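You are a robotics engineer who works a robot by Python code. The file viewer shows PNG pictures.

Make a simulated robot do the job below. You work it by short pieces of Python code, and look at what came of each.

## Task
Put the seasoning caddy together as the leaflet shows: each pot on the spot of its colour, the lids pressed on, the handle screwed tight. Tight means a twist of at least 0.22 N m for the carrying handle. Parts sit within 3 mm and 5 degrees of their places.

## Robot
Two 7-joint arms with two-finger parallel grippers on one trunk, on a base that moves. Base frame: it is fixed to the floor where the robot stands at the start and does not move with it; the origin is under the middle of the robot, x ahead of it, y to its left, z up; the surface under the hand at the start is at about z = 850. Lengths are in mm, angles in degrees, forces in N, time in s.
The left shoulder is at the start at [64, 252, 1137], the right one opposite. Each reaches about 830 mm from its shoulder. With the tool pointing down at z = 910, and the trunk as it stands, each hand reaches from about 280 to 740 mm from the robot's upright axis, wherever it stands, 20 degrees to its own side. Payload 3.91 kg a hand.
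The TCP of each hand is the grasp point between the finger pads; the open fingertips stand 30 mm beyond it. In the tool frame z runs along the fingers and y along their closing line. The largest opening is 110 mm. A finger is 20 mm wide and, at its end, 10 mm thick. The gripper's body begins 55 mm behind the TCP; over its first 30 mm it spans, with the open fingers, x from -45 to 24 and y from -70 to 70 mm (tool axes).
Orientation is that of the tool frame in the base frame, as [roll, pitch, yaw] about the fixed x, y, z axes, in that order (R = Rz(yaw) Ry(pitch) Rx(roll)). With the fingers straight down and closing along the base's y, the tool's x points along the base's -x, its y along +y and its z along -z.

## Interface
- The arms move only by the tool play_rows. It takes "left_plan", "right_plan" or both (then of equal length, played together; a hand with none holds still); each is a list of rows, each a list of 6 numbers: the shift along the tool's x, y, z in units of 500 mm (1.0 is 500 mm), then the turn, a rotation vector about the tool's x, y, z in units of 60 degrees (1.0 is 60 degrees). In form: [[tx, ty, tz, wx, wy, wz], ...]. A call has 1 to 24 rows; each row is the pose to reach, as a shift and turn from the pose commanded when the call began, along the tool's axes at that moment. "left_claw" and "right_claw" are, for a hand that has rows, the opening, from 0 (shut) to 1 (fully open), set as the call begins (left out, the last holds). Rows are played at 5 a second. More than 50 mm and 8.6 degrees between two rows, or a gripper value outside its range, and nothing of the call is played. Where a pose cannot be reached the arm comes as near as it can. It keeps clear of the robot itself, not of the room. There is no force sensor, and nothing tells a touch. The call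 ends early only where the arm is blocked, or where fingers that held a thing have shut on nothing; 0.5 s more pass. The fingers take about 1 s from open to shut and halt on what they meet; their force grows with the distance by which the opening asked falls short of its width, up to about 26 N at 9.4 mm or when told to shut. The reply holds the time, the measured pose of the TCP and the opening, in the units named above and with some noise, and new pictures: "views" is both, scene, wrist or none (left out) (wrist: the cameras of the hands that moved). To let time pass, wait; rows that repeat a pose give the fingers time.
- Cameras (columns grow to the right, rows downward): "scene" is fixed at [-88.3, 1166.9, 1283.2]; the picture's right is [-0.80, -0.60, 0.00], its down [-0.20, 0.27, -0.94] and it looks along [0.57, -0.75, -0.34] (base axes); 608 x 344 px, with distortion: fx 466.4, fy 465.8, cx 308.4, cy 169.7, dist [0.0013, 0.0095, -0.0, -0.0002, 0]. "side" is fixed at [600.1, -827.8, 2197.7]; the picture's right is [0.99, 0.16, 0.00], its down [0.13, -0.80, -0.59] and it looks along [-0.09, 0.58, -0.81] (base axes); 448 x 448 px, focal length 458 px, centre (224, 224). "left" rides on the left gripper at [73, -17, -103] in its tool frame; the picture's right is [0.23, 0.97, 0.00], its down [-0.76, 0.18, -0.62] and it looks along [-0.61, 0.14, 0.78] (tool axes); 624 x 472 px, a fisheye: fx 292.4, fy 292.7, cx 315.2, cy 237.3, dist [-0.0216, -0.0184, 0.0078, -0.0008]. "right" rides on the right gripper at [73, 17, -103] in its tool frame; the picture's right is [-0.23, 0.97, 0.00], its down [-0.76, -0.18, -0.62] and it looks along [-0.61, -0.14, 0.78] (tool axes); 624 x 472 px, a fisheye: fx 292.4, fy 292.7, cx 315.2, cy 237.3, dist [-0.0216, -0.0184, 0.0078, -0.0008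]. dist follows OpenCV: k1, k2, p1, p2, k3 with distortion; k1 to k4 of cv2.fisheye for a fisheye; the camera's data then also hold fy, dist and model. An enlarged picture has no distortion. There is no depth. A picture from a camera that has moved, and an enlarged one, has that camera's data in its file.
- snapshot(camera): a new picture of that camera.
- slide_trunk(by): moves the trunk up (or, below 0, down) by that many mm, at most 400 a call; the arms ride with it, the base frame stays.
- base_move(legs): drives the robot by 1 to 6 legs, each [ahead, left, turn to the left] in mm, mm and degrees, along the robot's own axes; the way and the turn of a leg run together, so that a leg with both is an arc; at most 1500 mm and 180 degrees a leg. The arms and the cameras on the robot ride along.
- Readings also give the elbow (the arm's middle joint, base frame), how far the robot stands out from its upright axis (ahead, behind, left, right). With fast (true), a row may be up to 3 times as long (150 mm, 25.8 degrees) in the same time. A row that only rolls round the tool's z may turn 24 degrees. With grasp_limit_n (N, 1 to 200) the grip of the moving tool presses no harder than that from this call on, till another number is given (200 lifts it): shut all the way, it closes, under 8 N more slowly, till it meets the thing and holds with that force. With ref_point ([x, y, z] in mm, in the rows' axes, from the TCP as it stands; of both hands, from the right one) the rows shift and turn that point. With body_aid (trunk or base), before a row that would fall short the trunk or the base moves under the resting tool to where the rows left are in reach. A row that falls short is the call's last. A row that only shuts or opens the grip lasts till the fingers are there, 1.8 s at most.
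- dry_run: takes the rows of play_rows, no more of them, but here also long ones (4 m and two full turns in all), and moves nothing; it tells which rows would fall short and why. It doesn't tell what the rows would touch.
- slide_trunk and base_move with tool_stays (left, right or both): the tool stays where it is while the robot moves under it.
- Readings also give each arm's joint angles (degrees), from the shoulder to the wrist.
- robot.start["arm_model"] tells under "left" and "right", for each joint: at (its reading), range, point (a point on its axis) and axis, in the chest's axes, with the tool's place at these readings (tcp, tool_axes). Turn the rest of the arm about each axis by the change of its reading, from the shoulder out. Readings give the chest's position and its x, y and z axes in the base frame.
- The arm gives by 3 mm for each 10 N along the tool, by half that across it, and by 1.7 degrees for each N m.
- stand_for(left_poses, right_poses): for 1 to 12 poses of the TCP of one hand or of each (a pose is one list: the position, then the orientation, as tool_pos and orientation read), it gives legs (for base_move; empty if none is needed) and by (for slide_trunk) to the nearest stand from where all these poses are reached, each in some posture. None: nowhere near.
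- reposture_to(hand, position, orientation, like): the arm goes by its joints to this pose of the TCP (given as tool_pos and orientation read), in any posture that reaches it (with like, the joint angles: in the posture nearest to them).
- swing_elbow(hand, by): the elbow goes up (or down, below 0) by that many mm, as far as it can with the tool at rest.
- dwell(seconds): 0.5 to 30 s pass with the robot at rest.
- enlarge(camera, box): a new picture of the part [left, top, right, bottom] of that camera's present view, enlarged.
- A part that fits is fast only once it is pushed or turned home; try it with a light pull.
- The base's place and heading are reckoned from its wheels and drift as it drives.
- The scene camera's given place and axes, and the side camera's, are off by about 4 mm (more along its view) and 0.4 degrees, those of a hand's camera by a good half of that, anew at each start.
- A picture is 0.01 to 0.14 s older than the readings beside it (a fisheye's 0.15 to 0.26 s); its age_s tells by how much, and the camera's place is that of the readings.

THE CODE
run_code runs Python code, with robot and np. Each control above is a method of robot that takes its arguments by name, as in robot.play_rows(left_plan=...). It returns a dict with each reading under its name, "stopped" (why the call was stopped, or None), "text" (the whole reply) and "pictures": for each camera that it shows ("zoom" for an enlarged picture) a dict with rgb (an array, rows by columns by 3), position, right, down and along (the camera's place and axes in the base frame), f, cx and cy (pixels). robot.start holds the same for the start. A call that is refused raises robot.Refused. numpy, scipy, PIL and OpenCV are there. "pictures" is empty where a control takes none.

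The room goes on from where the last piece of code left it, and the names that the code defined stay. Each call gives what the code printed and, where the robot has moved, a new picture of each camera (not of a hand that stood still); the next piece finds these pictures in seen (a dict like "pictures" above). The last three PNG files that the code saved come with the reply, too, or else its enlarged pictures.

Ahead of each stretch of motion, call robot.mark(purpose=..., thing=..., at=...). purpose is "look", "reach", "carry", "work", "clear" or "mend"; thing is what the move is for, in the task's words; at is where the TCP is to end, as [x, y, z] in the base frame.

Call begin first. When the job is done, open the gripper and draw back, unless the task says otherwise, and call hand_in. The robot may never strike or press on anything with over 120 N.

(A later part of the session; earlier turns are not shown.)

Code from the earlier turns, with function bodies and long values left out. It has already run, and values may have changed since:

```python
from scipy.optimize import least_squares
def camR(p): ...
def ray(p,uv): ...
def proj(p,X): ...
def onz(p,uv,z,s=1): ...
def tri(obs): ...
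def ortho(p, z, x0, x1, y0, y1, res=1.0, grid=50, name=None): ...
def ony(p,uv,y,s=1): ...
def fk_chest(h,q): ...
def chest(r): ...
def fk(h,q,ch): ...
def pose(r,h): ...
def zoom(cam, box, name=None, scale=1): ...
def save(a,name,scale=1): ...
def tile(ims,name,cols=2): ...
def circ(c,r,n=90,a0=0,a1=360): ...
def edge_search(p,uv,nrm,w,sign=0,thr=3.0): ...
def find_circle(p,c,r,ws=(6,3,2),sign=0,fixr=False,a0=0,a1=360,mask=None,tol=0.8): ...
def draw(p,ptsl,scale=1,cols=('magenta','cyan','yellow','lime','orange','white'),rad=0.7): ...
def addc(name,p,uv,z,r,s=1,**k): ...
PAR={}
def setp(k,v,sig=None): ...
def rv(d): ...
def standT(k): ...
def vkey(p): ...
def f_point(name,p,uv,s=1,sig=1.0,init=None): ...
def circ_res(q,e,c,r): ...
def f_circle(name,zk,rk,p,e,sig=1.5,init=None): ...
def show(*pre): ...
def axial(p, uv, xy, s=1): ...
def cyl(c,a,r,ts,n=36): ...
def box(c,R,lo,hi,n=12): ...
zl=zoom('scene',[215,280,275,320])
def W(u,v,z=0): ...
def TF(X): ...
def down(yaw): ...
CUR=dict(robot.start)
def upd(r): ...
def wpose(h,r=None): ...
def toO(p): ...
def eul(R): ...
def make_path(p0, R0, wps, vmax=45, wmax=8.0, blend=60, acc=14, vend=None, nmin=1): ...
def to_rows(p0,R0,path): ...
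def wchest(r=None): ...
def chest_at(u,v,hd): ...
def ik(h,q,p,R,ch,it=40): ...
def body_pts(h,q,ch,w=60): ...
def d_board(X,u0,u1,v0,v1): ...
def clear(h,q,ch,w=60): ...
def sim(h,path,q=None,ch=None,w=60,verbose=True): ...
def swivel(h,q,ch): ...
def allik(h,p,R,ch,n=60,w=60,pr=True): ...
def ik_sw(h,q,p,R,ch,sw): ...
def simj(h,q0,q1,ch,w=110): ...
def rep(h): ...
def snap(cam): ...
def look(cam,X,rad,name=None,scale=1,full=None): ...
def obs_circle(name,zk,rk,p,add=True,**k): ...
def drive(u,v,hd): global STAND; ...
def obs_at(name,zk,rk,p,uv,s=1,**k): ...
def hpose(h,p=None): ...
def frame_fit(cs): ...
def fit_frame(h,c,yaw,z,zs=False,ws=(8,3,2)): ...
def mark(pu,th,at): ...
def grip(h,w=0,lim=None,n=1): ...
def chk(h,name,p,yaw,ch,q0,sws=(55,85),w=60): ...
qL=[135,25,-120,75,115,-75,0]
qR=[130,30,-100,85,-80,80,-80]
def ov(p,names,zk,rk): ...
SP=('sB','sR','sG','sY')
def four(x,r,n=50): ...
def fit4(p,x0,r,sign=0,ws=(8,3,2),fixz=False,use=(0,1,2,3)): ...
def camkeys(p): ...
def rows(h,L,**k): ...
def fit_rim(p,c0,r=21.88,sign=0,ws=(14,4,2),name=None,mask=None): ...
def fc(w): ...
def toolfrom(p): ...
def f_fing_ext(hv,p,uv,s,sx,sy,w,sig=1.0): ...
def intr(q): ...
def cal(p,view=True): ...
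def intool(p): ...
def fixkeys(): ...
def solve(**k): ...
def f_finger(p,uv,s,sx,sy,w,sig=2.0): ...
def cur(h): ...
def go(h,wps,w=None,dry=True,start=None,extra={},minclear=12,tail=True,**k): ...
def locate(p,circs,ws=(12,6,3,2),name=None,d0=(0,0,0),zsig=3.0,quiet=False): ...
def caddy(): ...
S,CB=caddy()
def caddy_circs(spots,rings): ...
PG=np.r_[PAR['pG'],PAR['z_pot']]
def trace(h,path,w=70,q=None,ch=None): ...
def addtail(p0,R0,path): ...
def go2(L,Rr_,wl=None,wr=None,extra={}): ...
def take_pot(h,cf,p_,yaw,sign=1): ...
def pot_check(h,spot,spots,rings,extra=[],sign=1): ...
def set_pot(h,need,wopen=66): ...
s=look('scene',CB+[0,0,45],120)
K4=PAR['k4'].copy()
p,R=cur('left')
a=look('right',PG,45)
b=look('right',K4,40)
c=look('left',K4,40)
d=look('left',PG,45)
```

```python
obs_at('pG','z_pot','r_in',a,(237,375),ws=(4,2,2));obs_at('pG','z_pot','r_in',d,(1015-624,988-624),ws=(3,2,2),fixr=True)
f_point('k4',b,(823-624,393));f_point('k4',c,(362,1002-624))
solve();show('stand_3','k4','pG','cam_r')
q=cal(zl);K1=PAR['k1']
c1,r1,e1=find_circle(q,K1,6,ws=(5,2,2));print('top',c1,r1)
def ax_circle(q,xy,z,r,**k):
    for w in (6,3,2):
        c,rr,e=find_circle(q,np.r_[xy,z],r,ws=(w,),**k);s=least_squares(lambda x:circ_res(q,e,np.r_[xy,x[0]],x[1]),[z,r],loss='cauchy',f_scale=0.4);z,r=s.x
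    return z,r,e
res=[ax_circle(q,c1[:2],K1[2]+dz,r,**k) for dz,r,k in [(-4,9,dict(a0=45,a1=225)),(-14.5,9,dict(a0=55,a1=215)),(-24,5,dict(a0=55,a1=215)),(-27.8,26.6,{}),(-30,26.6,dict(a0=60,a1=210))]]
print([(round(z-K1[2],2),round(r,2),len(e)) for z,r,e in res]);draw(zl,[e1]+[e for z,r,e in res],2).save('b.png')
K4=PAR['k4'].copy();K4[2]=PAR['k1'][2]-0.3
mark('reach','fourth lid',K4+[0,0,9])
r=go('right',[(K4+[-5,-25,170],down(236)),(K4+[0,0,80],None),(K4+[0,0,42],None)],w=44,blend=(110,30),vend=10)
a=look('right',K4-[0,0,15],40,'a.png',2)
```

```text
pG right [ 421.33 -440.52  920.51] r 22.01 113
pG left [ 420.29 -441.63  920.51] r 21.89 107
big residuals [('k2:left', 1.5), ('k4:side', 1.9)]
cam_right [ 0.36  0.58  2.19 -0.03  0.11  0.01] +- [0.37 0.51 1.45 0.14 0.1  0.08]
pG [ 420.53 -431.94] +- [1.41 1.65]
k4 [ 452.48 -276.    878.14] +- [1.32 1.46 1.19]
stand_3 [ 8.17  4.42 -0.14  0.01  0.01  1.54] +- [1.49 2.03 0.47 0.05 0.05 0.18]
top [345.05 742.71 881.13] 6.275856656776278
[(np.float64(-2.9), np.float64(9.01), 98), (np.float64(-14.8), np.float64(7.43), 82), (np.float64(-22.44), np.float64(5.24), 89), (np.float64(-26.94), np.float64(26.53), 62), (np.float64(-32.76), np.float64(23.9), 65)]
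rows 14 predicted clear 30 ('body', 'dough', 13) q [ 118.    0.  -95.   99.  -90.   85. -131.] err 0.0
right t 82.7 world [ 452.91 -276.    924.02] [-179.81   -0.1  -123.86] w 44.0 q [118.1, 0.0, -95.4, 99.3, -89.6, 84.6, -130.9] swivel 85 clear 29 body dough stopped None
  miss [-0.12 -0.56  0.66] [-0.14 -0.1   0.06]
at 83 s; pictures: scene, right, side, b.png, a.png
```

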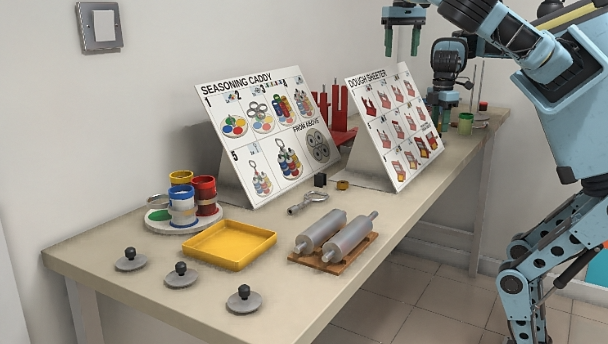

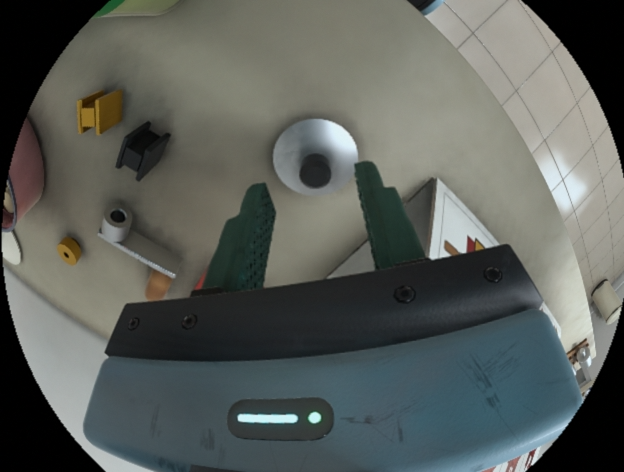

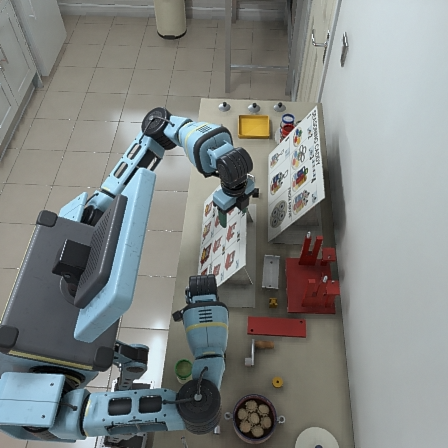

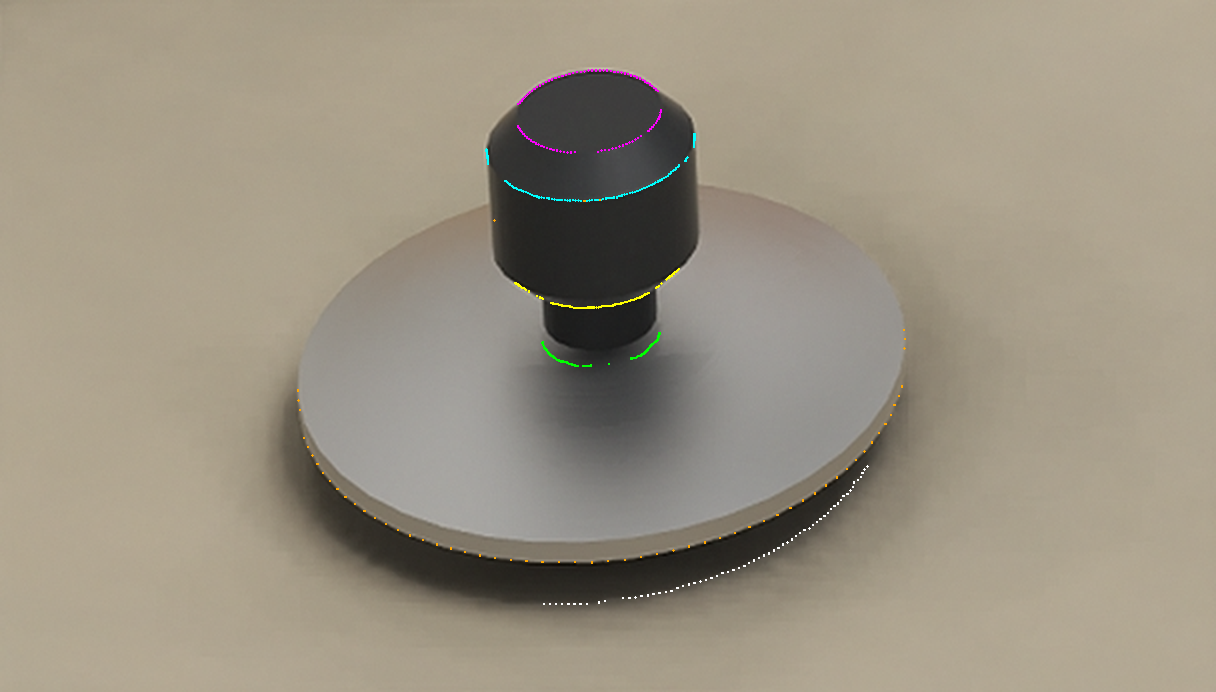

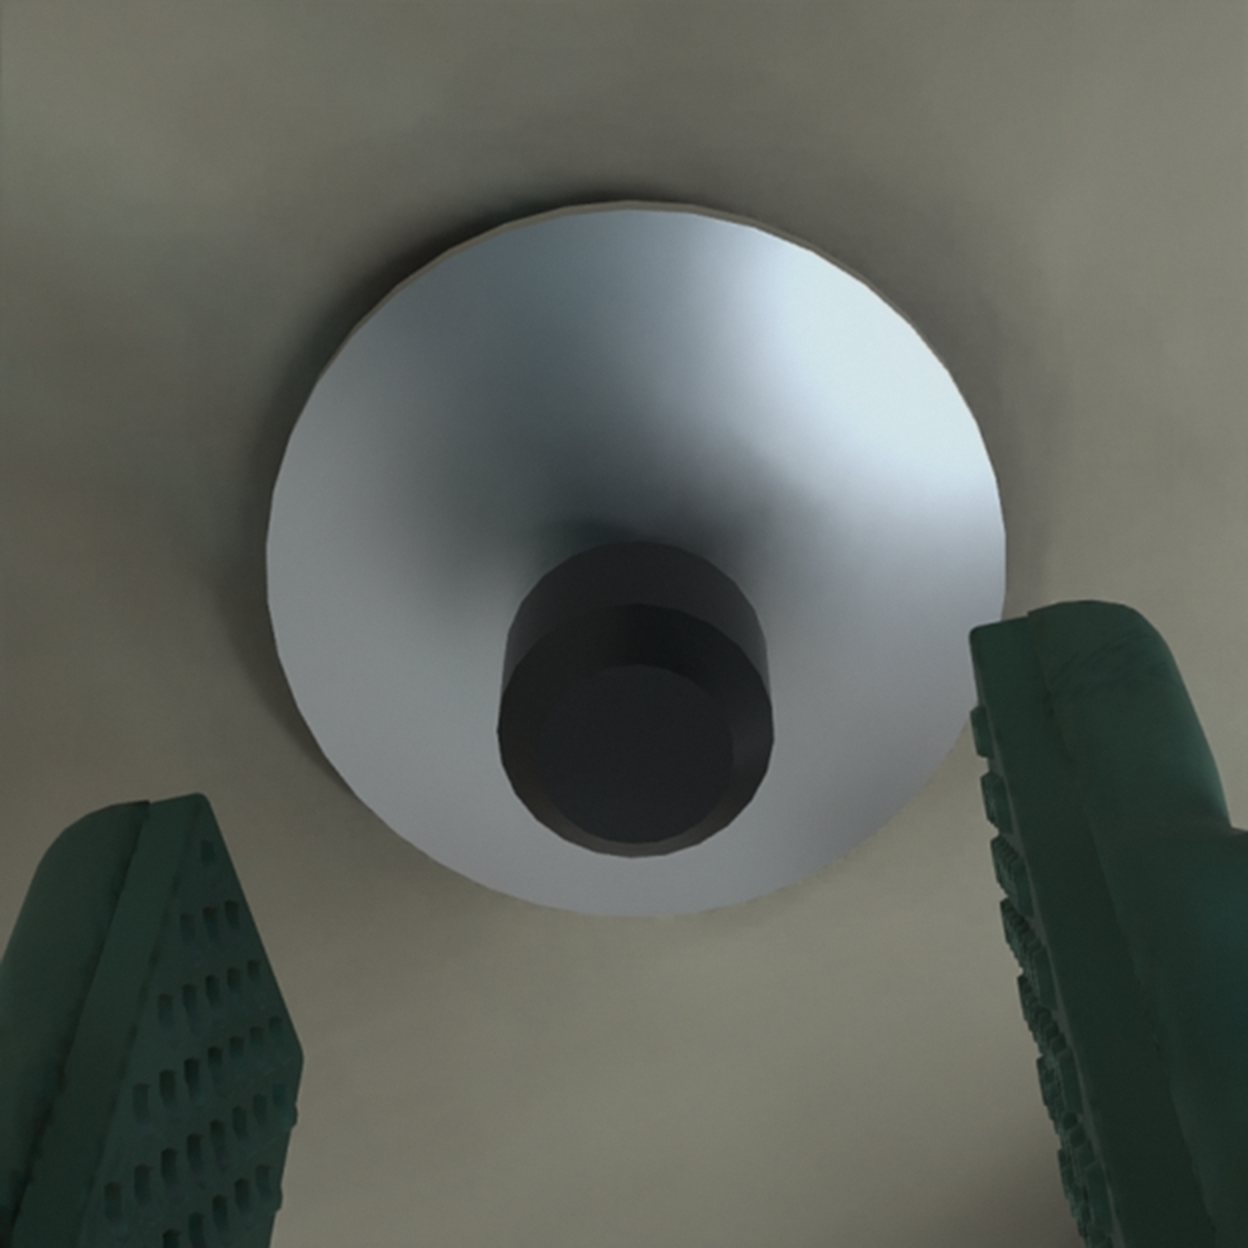

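```python
f_finger(a,(205,792),2,1,-1,44);f_finger(a,(305,1056),2,-1,-1,44);f_finger(a,(968,630),2,1,1,44)
solve(show=False);show('cam_r','cam_l','fing','z_')
def lid_circs(K): return [(K+[0,0,-25],26.55,-1),(K+[0,0,-3],9.0,1),(K,6.28,0)]
d=locate(a,lid_circs(K4),ws=(16,8,3,2),name='a.png');p,R=hpose('right',a);print(K4+d,K4+d-p)
```

```text
cam_left [ 3.42 -0.11 -1.55 -0.08  0.17  0.15] +- [0.29 0.42 1.29 0.12 0.09 0.07]
cam_right [ 0.4   0.46  2.1  -0.05  0.1   0.02] +- [0.34 0.5  1.43 0.14 0.1  0.08]
z_base [861.8] +- [1.17]
z_pot [920.74] +- [1.11]
fing [ 9.64  0.71 29.93] +- [0.1  0.37 0.48]
z_ring [859.62] +- [0.9]
right shift [-1.54 -0.41 -0.28] [76, 86, 50]
[ 450.94 -276.41  880.54] [ -0.86   0.73 -42.4 ]
at 83 s; pictures: a.png
```

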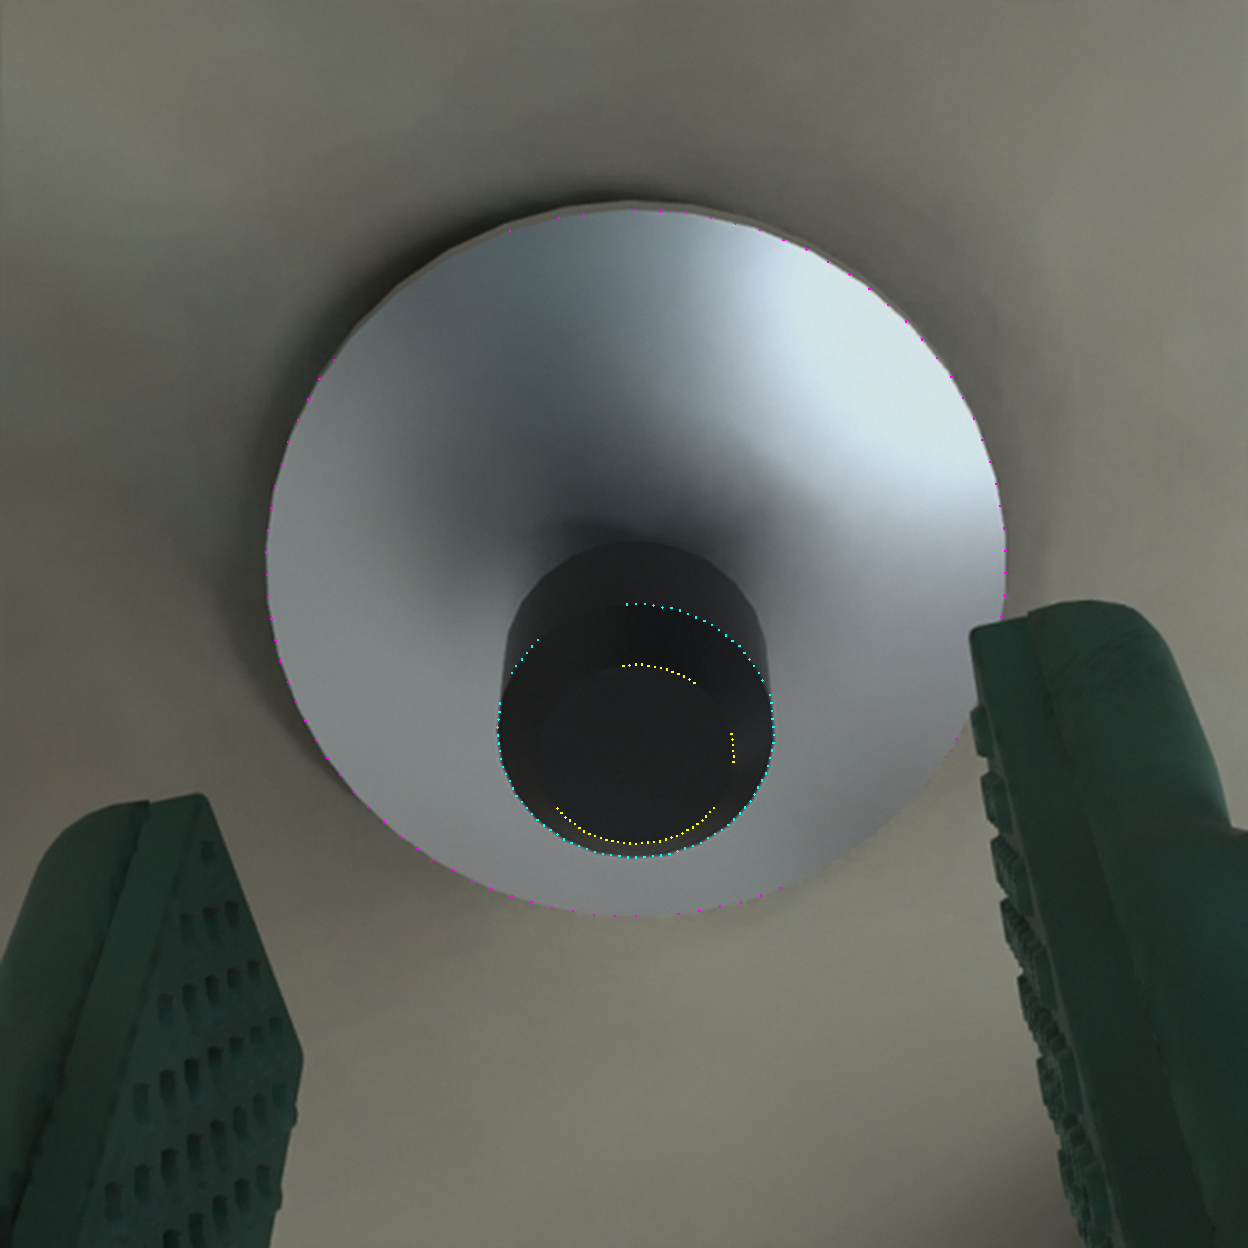

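```python
def lid_in_hand(h,name=None,T0=(0,0,11)):
    p,R=hpose(h);K=p+R@np.array(T0,float);a=look(h,K-[0,0,20],36);d=locate(a,lid_circs(K),ws=(16,8,3,2),name=name);T=R.T@(K+d-p);print('knob top in tool',T);return T
def take_lid(h,dv,yaw):
    p0,R0=cur(h);go(h,[(p0+dv+[0,0,11.7],down(yaw))],acc=10,tail=False);grip(h,0);assert 14<CUR[h+'_width']<19.5
    return lid_in_hand(h,'a.png')
LID_R=take_lid('right',K4+d-p,236)
pr,Rr=cur('right');pl,Rl=cur('left');PG=np.r_[PAR['pG'],PAR['z_pot']]
pathR=make_path(pr,Rr,[(pr+[0,-10,150],None),(W(405,-665,1170),down(200))],blend=100,vmax=44)
pathL=[(pl,Rl)]*5+addtail(pl,Rl,make_path(pl,Rl,[(W(400,-400,1120),None),(PG+[0,0,85],down(160)),(PG+[0,0,46],None)],blend=(150,36),vmax=44))
trace('left',pathL);print([round(float(np.linalg.norm((a[0]-b[0])[:2]))) for a,b in zip(pathL,pathR+[pathR[-1]]*20)])
```

```text
rows 4 predicted clear 25 ('body', 'dough', 3) q [ 115.   -0.  -98.   99.  -92.   82. -131.] err 0.0
right t 83.7 world [ 450.79 -276.    891.32] [ 179.59    0.   -123.86] w 44.0 q [115.2, -0.2, -97.9, 98.8, -92.5, 82.2, -130.9] swivel 86 clear 24 body dough stopped None
  miss [-0.71 -0.25 -0.95] [0.18 0.27 0.03]
right t 84.5 world [ 450.79 -276.1   891.62] [ 179.59    0.   -123.86] w 16.6 q [115.2, -0.2, -97.9, 98.8, -92.5, 82.2, -130.9] swivel 86 clear 24 body dough stopped None
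right shift [ 0.42  0.37 -0.55] [20, 46, 80]
knob top in tool [-0.54 -0.14 11.55]
[ 492. -110. 1173.] [ 159.   53. -106.  102.  118. -103.    5.] e0 sw 84 26 fing dough
[ 492. -110. 1173.] [ 159.   53. -106.  102.  118. -103.    5.] e0 sw 84 26 fing dough
[ 492. -110. 1173.] [ 159.   53. -106.  102.  118. -103.    5.] e0 sw 84 26 fing dough
[ 492. -110. 1173.] [ 159.   53. -106.  102.  118. -103.    5.] e0 sw 84 26 fing dough
[ 492. -110. 1173.] [ 159.   53. -106.  102.  118. -103.    5.] e0 sw 84 26 fing dough
[ 489. -118. 1172.] [ 159.   52. -106.  103.  119. -102.    6.] e0 sw 83 25 fing dough
[ 483. -139. 1168.] [ 159.   51. -105.  105.  120. -100.   11.] e0 sw 81 22 fing dough
[ 472. -172. 1162.] [ 159.   47. -105.  108.  122.  -97.   17.] e0 sw 78 22 fing dough
[ 459. -213. 1154.] [ 159.   43. -104.  111.  123.  -94.   25.] e0 sw 74 30 fing dough
[ 447. -253. 1147.] [ 159.   38. -104.  112.  125.  -90.   33.] e0 sw 70 38 fing dough
[ 434. -293. 1139.] [ 158.   32. -103.  113.  126.  -86.   39.] e0 sw 66 48 fing dough
[ 421. -333. 1128.] [ 158.   26. -103.  113.  127.  -83.   45.] e0 sw 63 74 fing dough
[ 409. -372. 1113.] [ 158.   19. -103.  112.  127.  -79.   51.] e0 sw 59 106 fing dough
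[ 397. -407. 1093.] [ 157.   13. -103.  111.  126.  -75.   57.] e0 sw 56 136 fing dough
[ 387. -436. 1063.] [ 155.    7. -105.  110.  125.  -70.   63.] e0 sw 54 158 fing dough
[ 379. -458. 1027.] [ 153.    2. -107.  110.  122.  -66.   68.] e0 sw 52 167 fore dough
[ 376. -470.  995.] [ 151.   -2. -110.  110.  119.  -62.   72.] e0 sw 51 163 fore dough
[ 375. -472.  974.] [ 150.   -3. -112.  110.  117.  -60.   73.] e0 sw 50 158 fore dough
[ 375. -472.  967.] [ 149.   -4. -113.  110.  117.  -59.   73.] e0 sw 50 156 fore dough
[ 375. -472.  967.] [ 149.   -4. -113.  110.  117.  -59.   74.] e0 sw 50 156 fore dough
[223, 224, 227, 239, 262, 287, 305, 311, 309, 308, 308, 302, 285, 258, 229, 208, 197, 195, 195, 195]
at 85 s; pictures: scene, right, side, a.png
```

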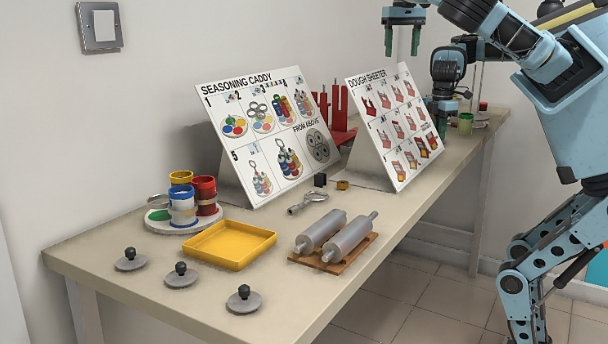

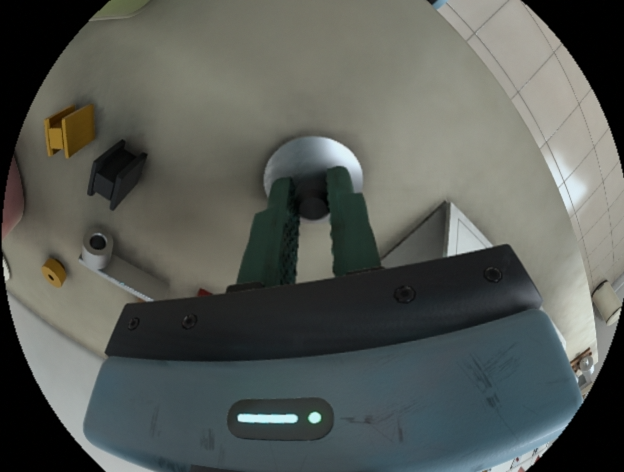

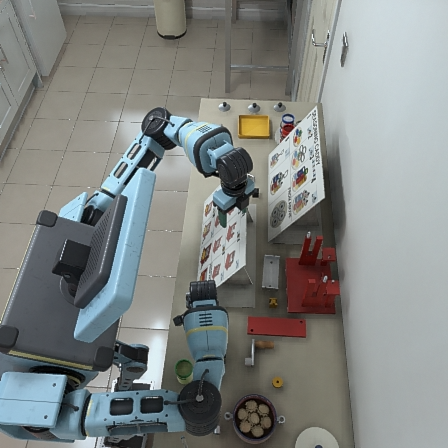

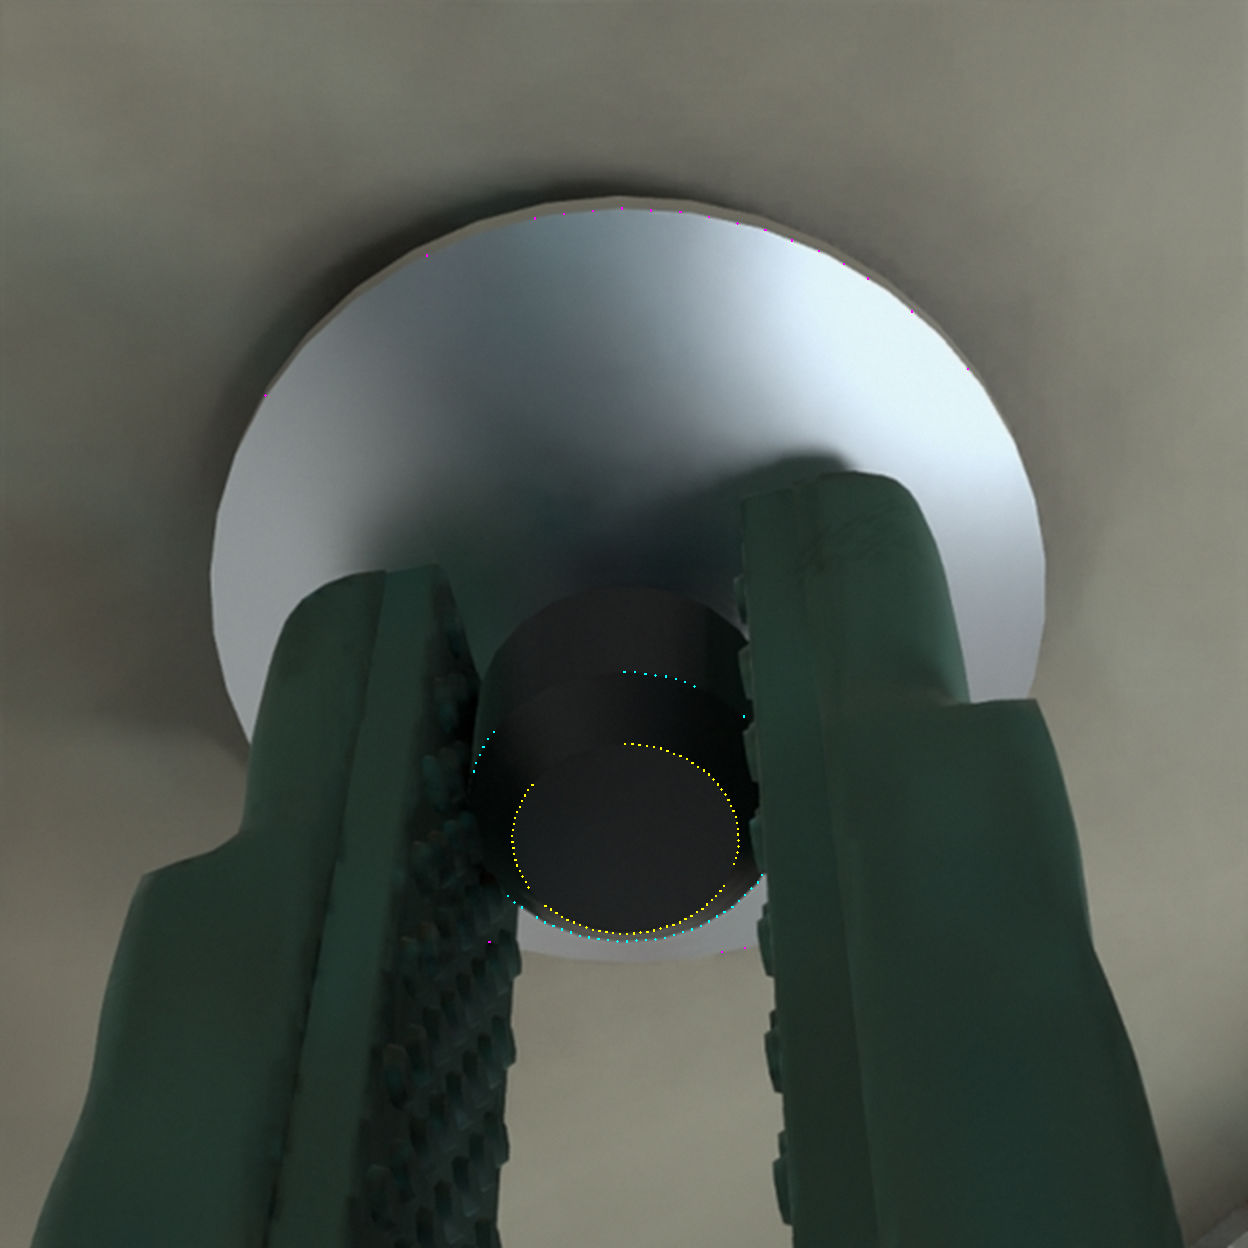

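```python
pathL=[(pl,Rl)]*4+addtail(pl,Rl,make_path(pl,Rl,[(W(395,-400,1150),None),(PG+[0,0,85],down(170)),(PG+[0,0,46],None)],blend=(150,36),vmax=44,vend=10))
mark('reach','green pot',PG+[0,0,8])
r=go2((pl,Rl,pathL),(pr,Rr,pathR),wl=76)
a=look('left',PG,40);c,cf=fit_rim(a,PG,sign=0,name='a.png',ws=(20,4,2));p,R=hpose('left',a);print(c-p,cf-p,PG-cur('left')[0])
```

```text
sim left n 20 err 0.1 clear 25 ('fing', 'dough', 5) q [ 152.   -5. -115.  110.  119.  -56.   82.] elbow [ 384. -208. 1316.]
sim right n 20 err 0.2 clear 27 ('body', 'dough', 0) q [ 141.   57.  -75.  120.  -59.  112. -123.] elbow [ 291. -920. 1228.]
left t 88.7 world [ 419.14 -430.11  965.91] [179.9   -0.01 170.14] w 76.5 q [142.1, -1.3, -107.2, 110.2, 109.7, -66.2, 87.6] swivel 59 clear 128 fore dough stopped None
right t 88.7 world [ 469.08 -619.46 1169.79] [-179.91    0.39 -159.86] w 16.6 q [142.5, 57.4, -76.4, 120.9, -58.3, 111.4, -122.8] swivel 98 clear 390 body dough stopped None
left rim at z0 [ 421.1  -431.8   920.74] r 23.38 | free z [ 416.16 -431.85  930.35] 39
[  0.61  -0.35 -46.26] [ -4.32  -0.41 -36.65] [  0.66  -1.2  -45.72]
at 89 s; pictures: scene, right, left, side, a.png
```

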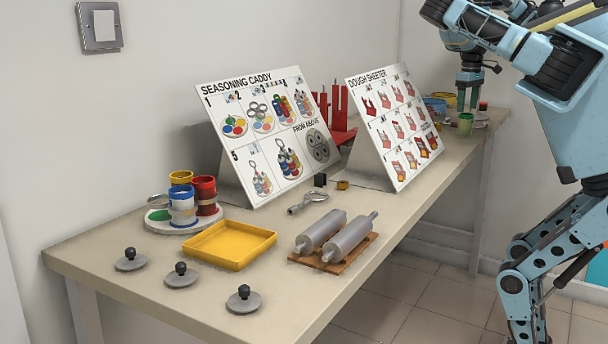

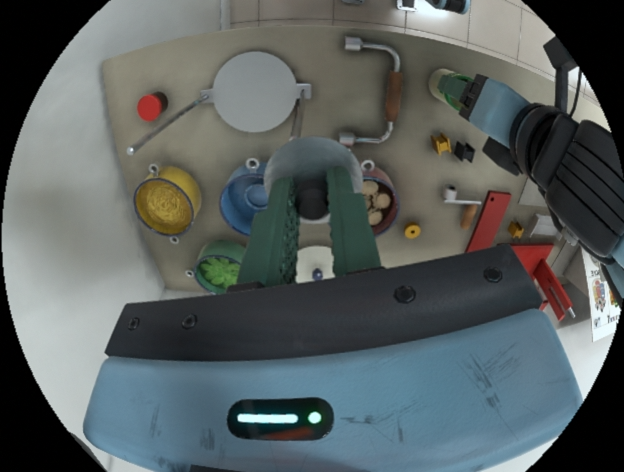

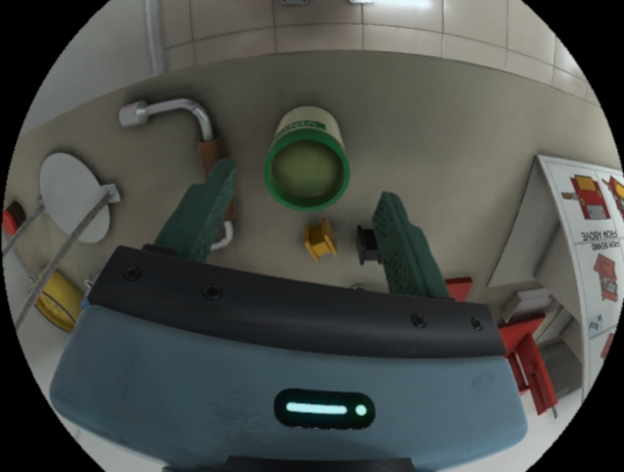

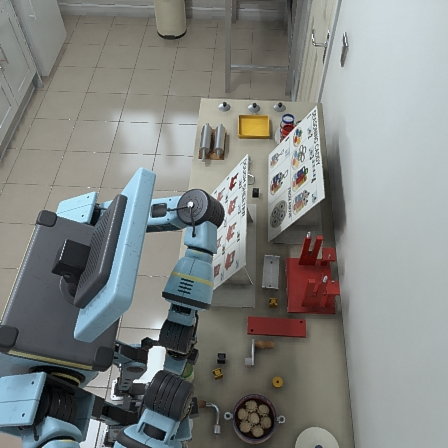

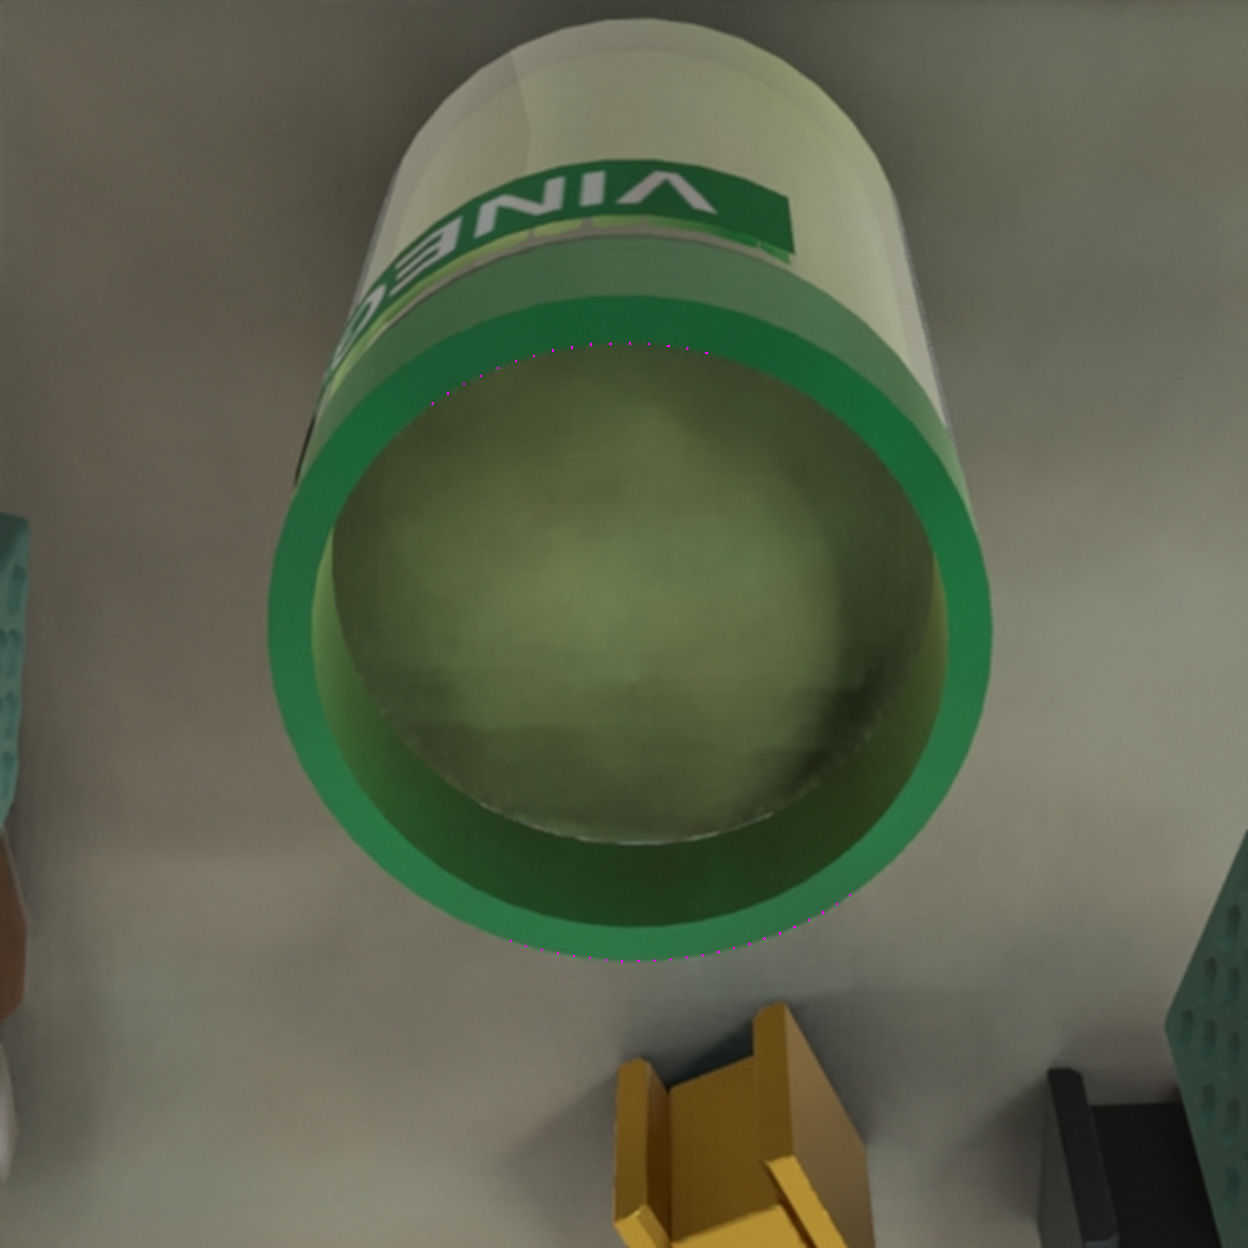

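```python
c,cf=fit_rim(a,PG,sign=0,name='a.png',ws=(8,4,2));print(cf-p);assert abs(cf[2]-PG[2])<3
def take_pot(h,cf,p_,yaw,sign=1):
    p0,R0=cur(h);go(h,[(p0+(cf-p_)+[0,0,9],down(yaw))],acc=10,tail=False);grip(h,0)
    assert 47<CUR[h+'_width']<51
    p,R=hpose(h);a=look(h,p+R@[0,0,7.5],35);c,cf=fit_rim(a,p+R@[0,0,7.5],sign=sign,ws=(9,4,2));T=R.T@(cf-p);print('in tool',T);assert np.linalg.norm(T-[0,0,8])<3;return T
POT_T=take_pot('left',cf,p,170,sign=0)
S,CB=caddy();mark('carry','green pot',S['sG']+[0,0,79]);p,R=cur('left')
r=go('left',[(p+[0,5,90],None),(W(375,-340,1160),down(190))],blend=70,vmax=38,acc=11,tail=False)
```

```text
left rim at z0 [ 419.55 -432.15  920.74] r 21.85 | free z [ 419.67 -432.14  920.5 ] 119
[ -0.82  -0.7  -46.5 ]
rows 4 predicted clear 109 ('fore', 'dough', 3) q [ 139.   -3. -111.  110.  105.  -63.   89.] err 0.0
left t 89.9 world [ 419.67 -431.6   928.41] [-179.8    -0.01  169.74] w 76.5 q [139.1, -3.1, -111.3, 110.4, 105.4, -62.1, 89.2] swivel 59 clear 110 fore dough stopped None
  miss [ 0.93 -0.83 -0.46] [-0.2  -0.04 -0.13]
left t 91.3 world [ 419.77 -431.39  928.31] [-179.8    -0.11  169.84] w 49.4 q [139.1, -3.0, -111.3, 110.4, 105.3, -62.1, 89.2] swivel 59 clear 109 fore dough stopped None
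left rim at z0 [ 421.12 -433.    920.97] r 22.03 | free z [ 420.59 -433.    921.76] 120
in tool [-0.35 -0.16  6.72]
rows 11 predicted clear 112 ('fore', 'dough', 0) q [160.  26. -95. 116. 131. -86.  91.] err 0.1
left t 93.9 world [ 406.98 -300.91 1161.03] [-179.91   -0.11 -170.36] w 49.4 q [152.6, 26.2, -87.1, 116.3, 127.4, -91.9, 95.4] swivel 72 clear 144 fing dough stopped None
  miss [ 0.56 -0.57  0.74] [-0.11  0.14 -0.25]
at 94 s; pictures: scene, left, side, a.png
```

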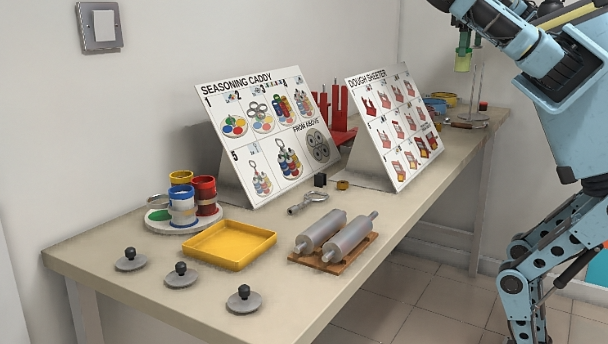

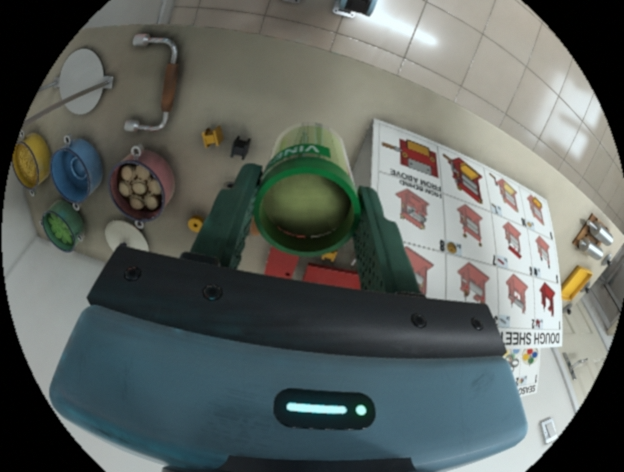

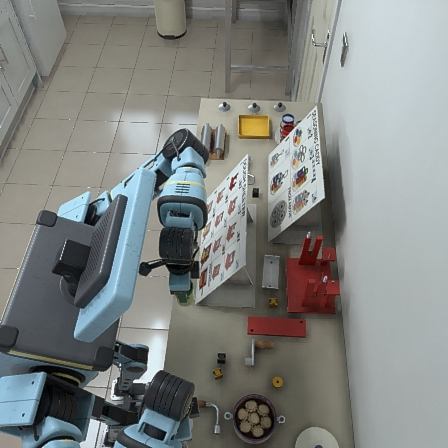

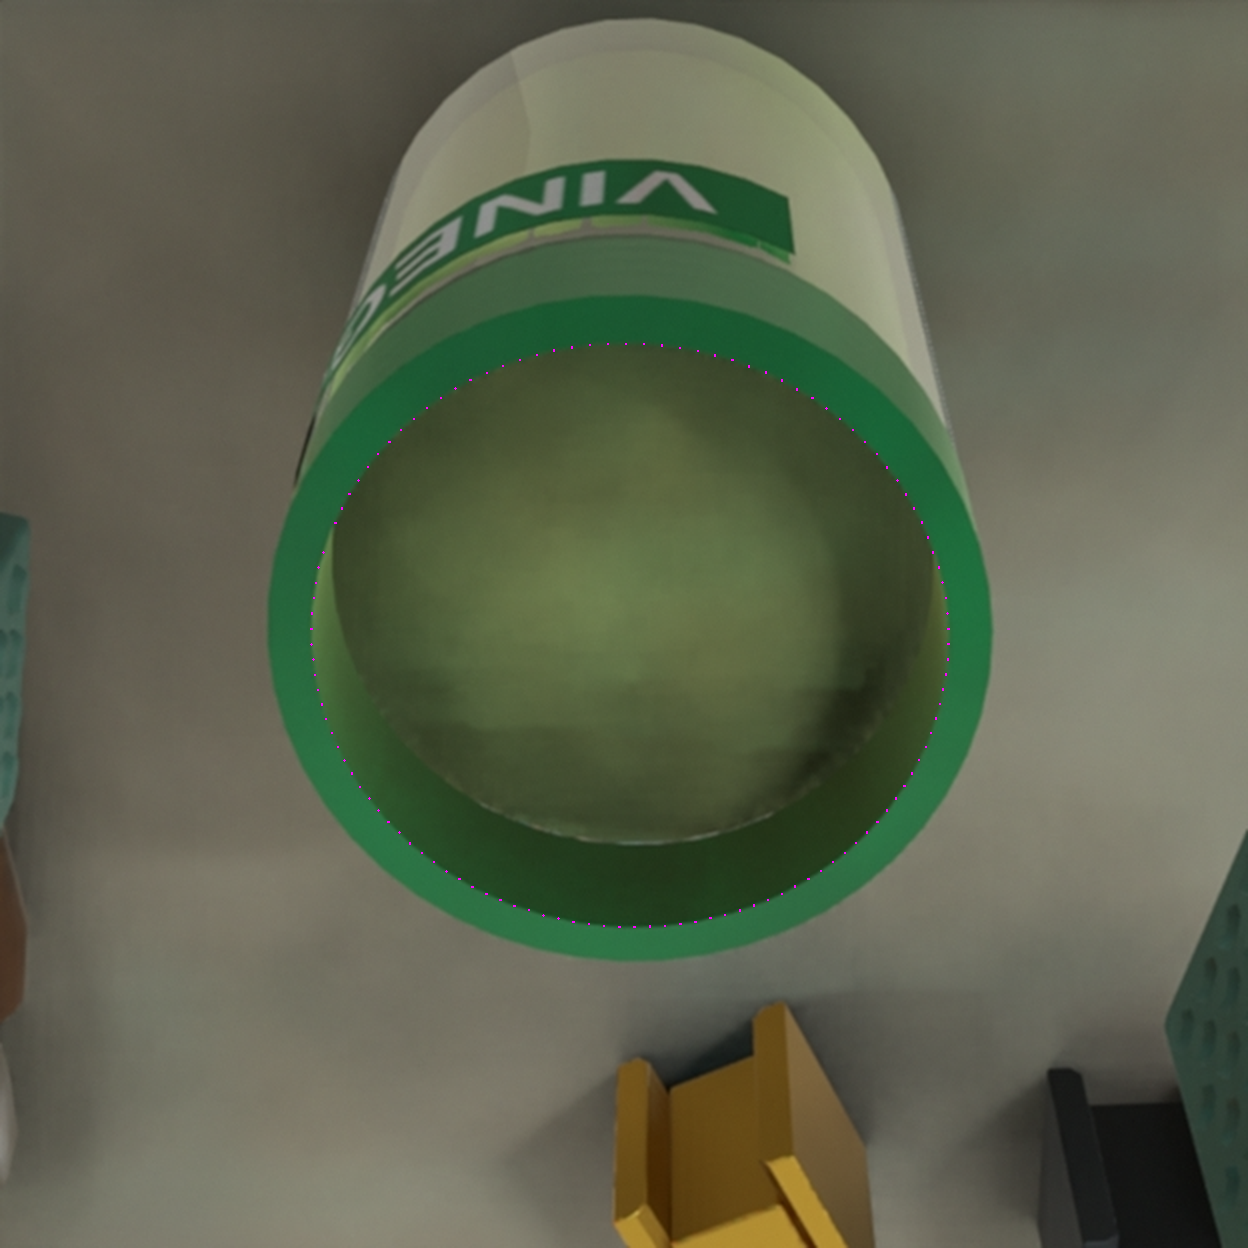

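```python
HS=np.array([495.5,396,881.])
tasks=[('left',np.r_[PAR['sG'],940],231),('left',np.r_[PAR['sG'],1030],231),('left',np.r_[PAR['sY'],1005],120),('left',PAR['k1']+[0,0,11],160),('left',HS,96),('right',np.r_[PAR['sB'],972],186),('right',np.r_[PAR['stud'][:2],1060],186)]
for st in [(135,410,12),(130,385,10),(135,390,8),(120,390,6),(145,385,12),(135,370,8)]:
    ch=chest_at(*st);print(st)
    for h,p,yw in tasks: chk(h,str(TF(p).round()),p,yw,ch,qL if h=='left' else qR,(72,))
```

```text
(135, 410, 12)
l [750. 562. 940.] [ 122   -2 -107   44  106  -82   77] e0 sw72 c45 body
l [ 750.  562. 1030.] [ 130   -3 -104   41  109  -91   75] e0 sw72 c45 body
l [ 750.  500. 1005.] [ 127  -13 -104   32  109  -90  -34] e0 sw72 c27 body
l [419. 703. 892.] [ 135   54 -124  139   83  -70   45] e0 sw72 c307 body
l [533. 344. 881.] [ 123  -13 -107   85   98  -72   -5] e0 sw72 c36 fing
r [687. 562. 972.] [ 127   -1 -105   60  -73   83 -109] e0 sw72 c66 upper
r [ 719.  531. 1060.] [ 134    1 -102   53  -69   91 -117] e0 sw72 c55 body
(130, 385, 10)
l [750. 562. 940.] [ 123    5 -107   49  106  -82   77] e0 sw72 c45 body
l [ 750.  562. 1030.] [ 131    4 -105   46  109  -90   76] e0 sw72 c45 body
l [ 750.  500. 1005.] [ 128   -5 -104   40  109  -89  -32] e0 sw72 c27 body
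l [419. 703. 892.] [ 140   61 -129  139   83  -70   39] e0 sw72 c307 body
l [533. 344. 881.] [ 123   -7 -108   91   96  -71   -4] e0 sw72 c36 fing
r [687. 562. 972.] [ 126  -11 -104   46  -73   85 -115] e0 sw72 c73 fore
r [ 719.  531. 1060.] [ 132  -11 -101   37  -70   94 -124] e0 sw72 c55 body
(135, 390, 8)
l [750. 562. 940.] [ 124    9 -108   56  105  -81   81] e0 sw72 c45 body
l [ 750.  562. 1030.] [ 132    8 -105   53  110  -89   80] e0 sw72 c45 body
l [ 750.  500. 1005.] [ 129    0 -105   48  109  -87  -28] e0 sw72 c27 body
l [419. 703. 892.] [ 143   63 -132  141   83  -69   41] e2 sw71 c307 body
l [533. 344. 881.] [ 123   -5 -108   93   96  -71   -1] e0 sw72 c36 fing
r [687. 562. 972.] [ 126  -13 -104   45  -73   85 -116] e0 sw72 c74 fore
r [ 719.  531. 1060.] [ 132  -13 -101   35  -70   94 -125] e0 sw72 c55 body
(120, 390, 6)
l [750. 562. 940.] [ 124   10 -108   53  106  -81   80] e0 sw72 c45 body
l [ 750.  562. 1030.] [ 131    9 -106   50  110  -89   78] e0 sw72 c45 body
l [ 750.  500. 1005.] [ 128    1 -105   45  109  -88  -30] e0 sw72 c27 body
l [419. 703. 892.] [ 143   65 -133  140   83  -70   41] e0 sw72 c307 body
l [533. 344. 881.] [ 123   -3 -108   92   96  -71   -3] e0 sw72 c36 fing
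r [687. 562. 972.] [ 120  -20  -94   31  -84   90 -123] e1 sw84 c81 fore
r [ 719.  531. 1060.] [ 129  -20  -92   22  -81   97 -132] e6 sw82 c53 body
(145, 385, 12)
l [750. 562. 940.] [ 123    4 -107   52  106  -81   79] e0 sw72 c45 body
l [ 750.  562. 1030.] [ 131    3 -104   49  110  -89   77] e0 sw72 c45 body
l [ 750.  500. 1005.] [ 128   -5 -104   44  109  -88  -30] e0 sw72 c27 body
l [419. 703. 892.] [ 139   60 -128  140   83  -70   40] e0 sw72 c307 body
l [533. 344. 881.] [ 123   -9 -108   92   96  -71   -3] e0 sw72 c36 fing
r [687. 562. 972.] [ 127   -6 -104   56  -73   83 -109] e0 sw72 c57 upper
r [ 719.  531. 1060.] [ 134   -4 -101   50  -69   92 -116] e0 sw72 c55 body
(135, 370, 8)
l [750. 562. 940.] [ 124   12 -108   57  105  -80   80] e0 sw72 c45 body
l [ 750.  562. 1030.] [ 132   11 -106   54  110  -89   78] e0 sw72 c45 body
l [ 750.  500. 1005.] [ 129    3 -105   51  109  -87  -28] e0 sw72 c27 body
l [419. 703. 892.] [ 146   67 -136  141   82  -70   37] e0 sw72 c307 body
l [533. 344. 881.] [ 124   -2 -108   96   95  -71   -1] e0 sw72 c36 fing
r [687. 562. 972.] [ 124  -19 -104   35  -72   87 -119] e0 sw72 c78 fore
r [ 719.  531. 1060.] [ 130  -20  -95   23  -76   97 -129] e1 sw78 c55 body
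at 94 s; pictures: none, as the robot has not moved
```

```python
p,R=cur('right');print(TF(p))
r=go('right',[(W(425,-535,1195),down(190))],tail=False)
r=drive(132,390,12);rep('left');rep('right')
a=look('left',CB+[0,0,40],100);b=look('right',PAR['hend']+[0,-90,0],130);c=look('right',CB+[0,0,40],100)
tile([ov(a,SP,'z_base','r_spot'),draw(b,[proj(cal(b),[PAR['hend'],PAR['nut'],PAR['leafBL']])],rad=2),ov(c,SP,'z_base','r_spot')],'a.png')
```

```text
[ 404.2  -663.37 1170.02]
rows 6 predicted clear 279 ('body', 'dough', 5) q [ 145.   34.  -78.  109.  -57.  107. -101.] err 0.1
right t 95.6 world [ 477.8  -489.88 1195.8 ] [ 179.89   -0.01 -169.96] w 16.6 q [146.7, 34.4, -80.1, 109.2, -56.7, 105.5, -102.4] swivel 86 clear 279 body dough stopped None
  miss [ 0.42 -0.67 -0.24] [ 0.05  0.01 -0.01]
leg [173.25 785.77] 11.857912659158652
clock: 103.0
left_tool_pos: [413.9, 556.7, 1161.0]
left_orientation: [-180.0, 0.0, -160.7]
left_width: 49.4
left_joint angles: [152.7, 26.2, -87.1, 116.3, 127.4, -91.9, 95.4]
left_elbow: [317.3, 847.7, 1322.4]
right_tool_pos: [517.1, 381.6, 1196.6]
right_orientation: [179.9, 0.0, -160.2]
right_width: 16.6
right_joint angles: [146.7, 34.4, -80.1, 109.2, -56.7, 105.5, -102.5]
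right_elbow: [527.6, 89.6, 1284.5]
trunk travel left (down, up): [-401.0, 114.0]
robot x, y, heading: [112.0, 405.6, 15.7]
stands out: [426.0, 291.0, 431.0, 482.0]
chest position: [158.3, 417.2, 1145.7]
chest axes: [[0.86, 0.2415, -0.4495], [-0.2703, 0.9628, 0.0001], [0.4328, 0.1214, 0.8933]]
left t 103.0 world [ 396.02  569.82 1161.  ] [-180.      0.   -159.16] w 49.4 q [152.7, 26.2, -87.1, 116.3, 127.4, -91.9, 95.4] swivel 72 clear 270 fing leaf stopped None
right t 103.0 world [ 503.9   397.56 1196.6 ] [ 179.9     0.   -158.66] w 16.6 q [146.7, 34.4, -80.1, 109.2, -56.7, 105.5, -102.5] swivel 86 clear 99 upper dough stopped None
at 103 s; pictures: scene, right, left, side, a.png
```

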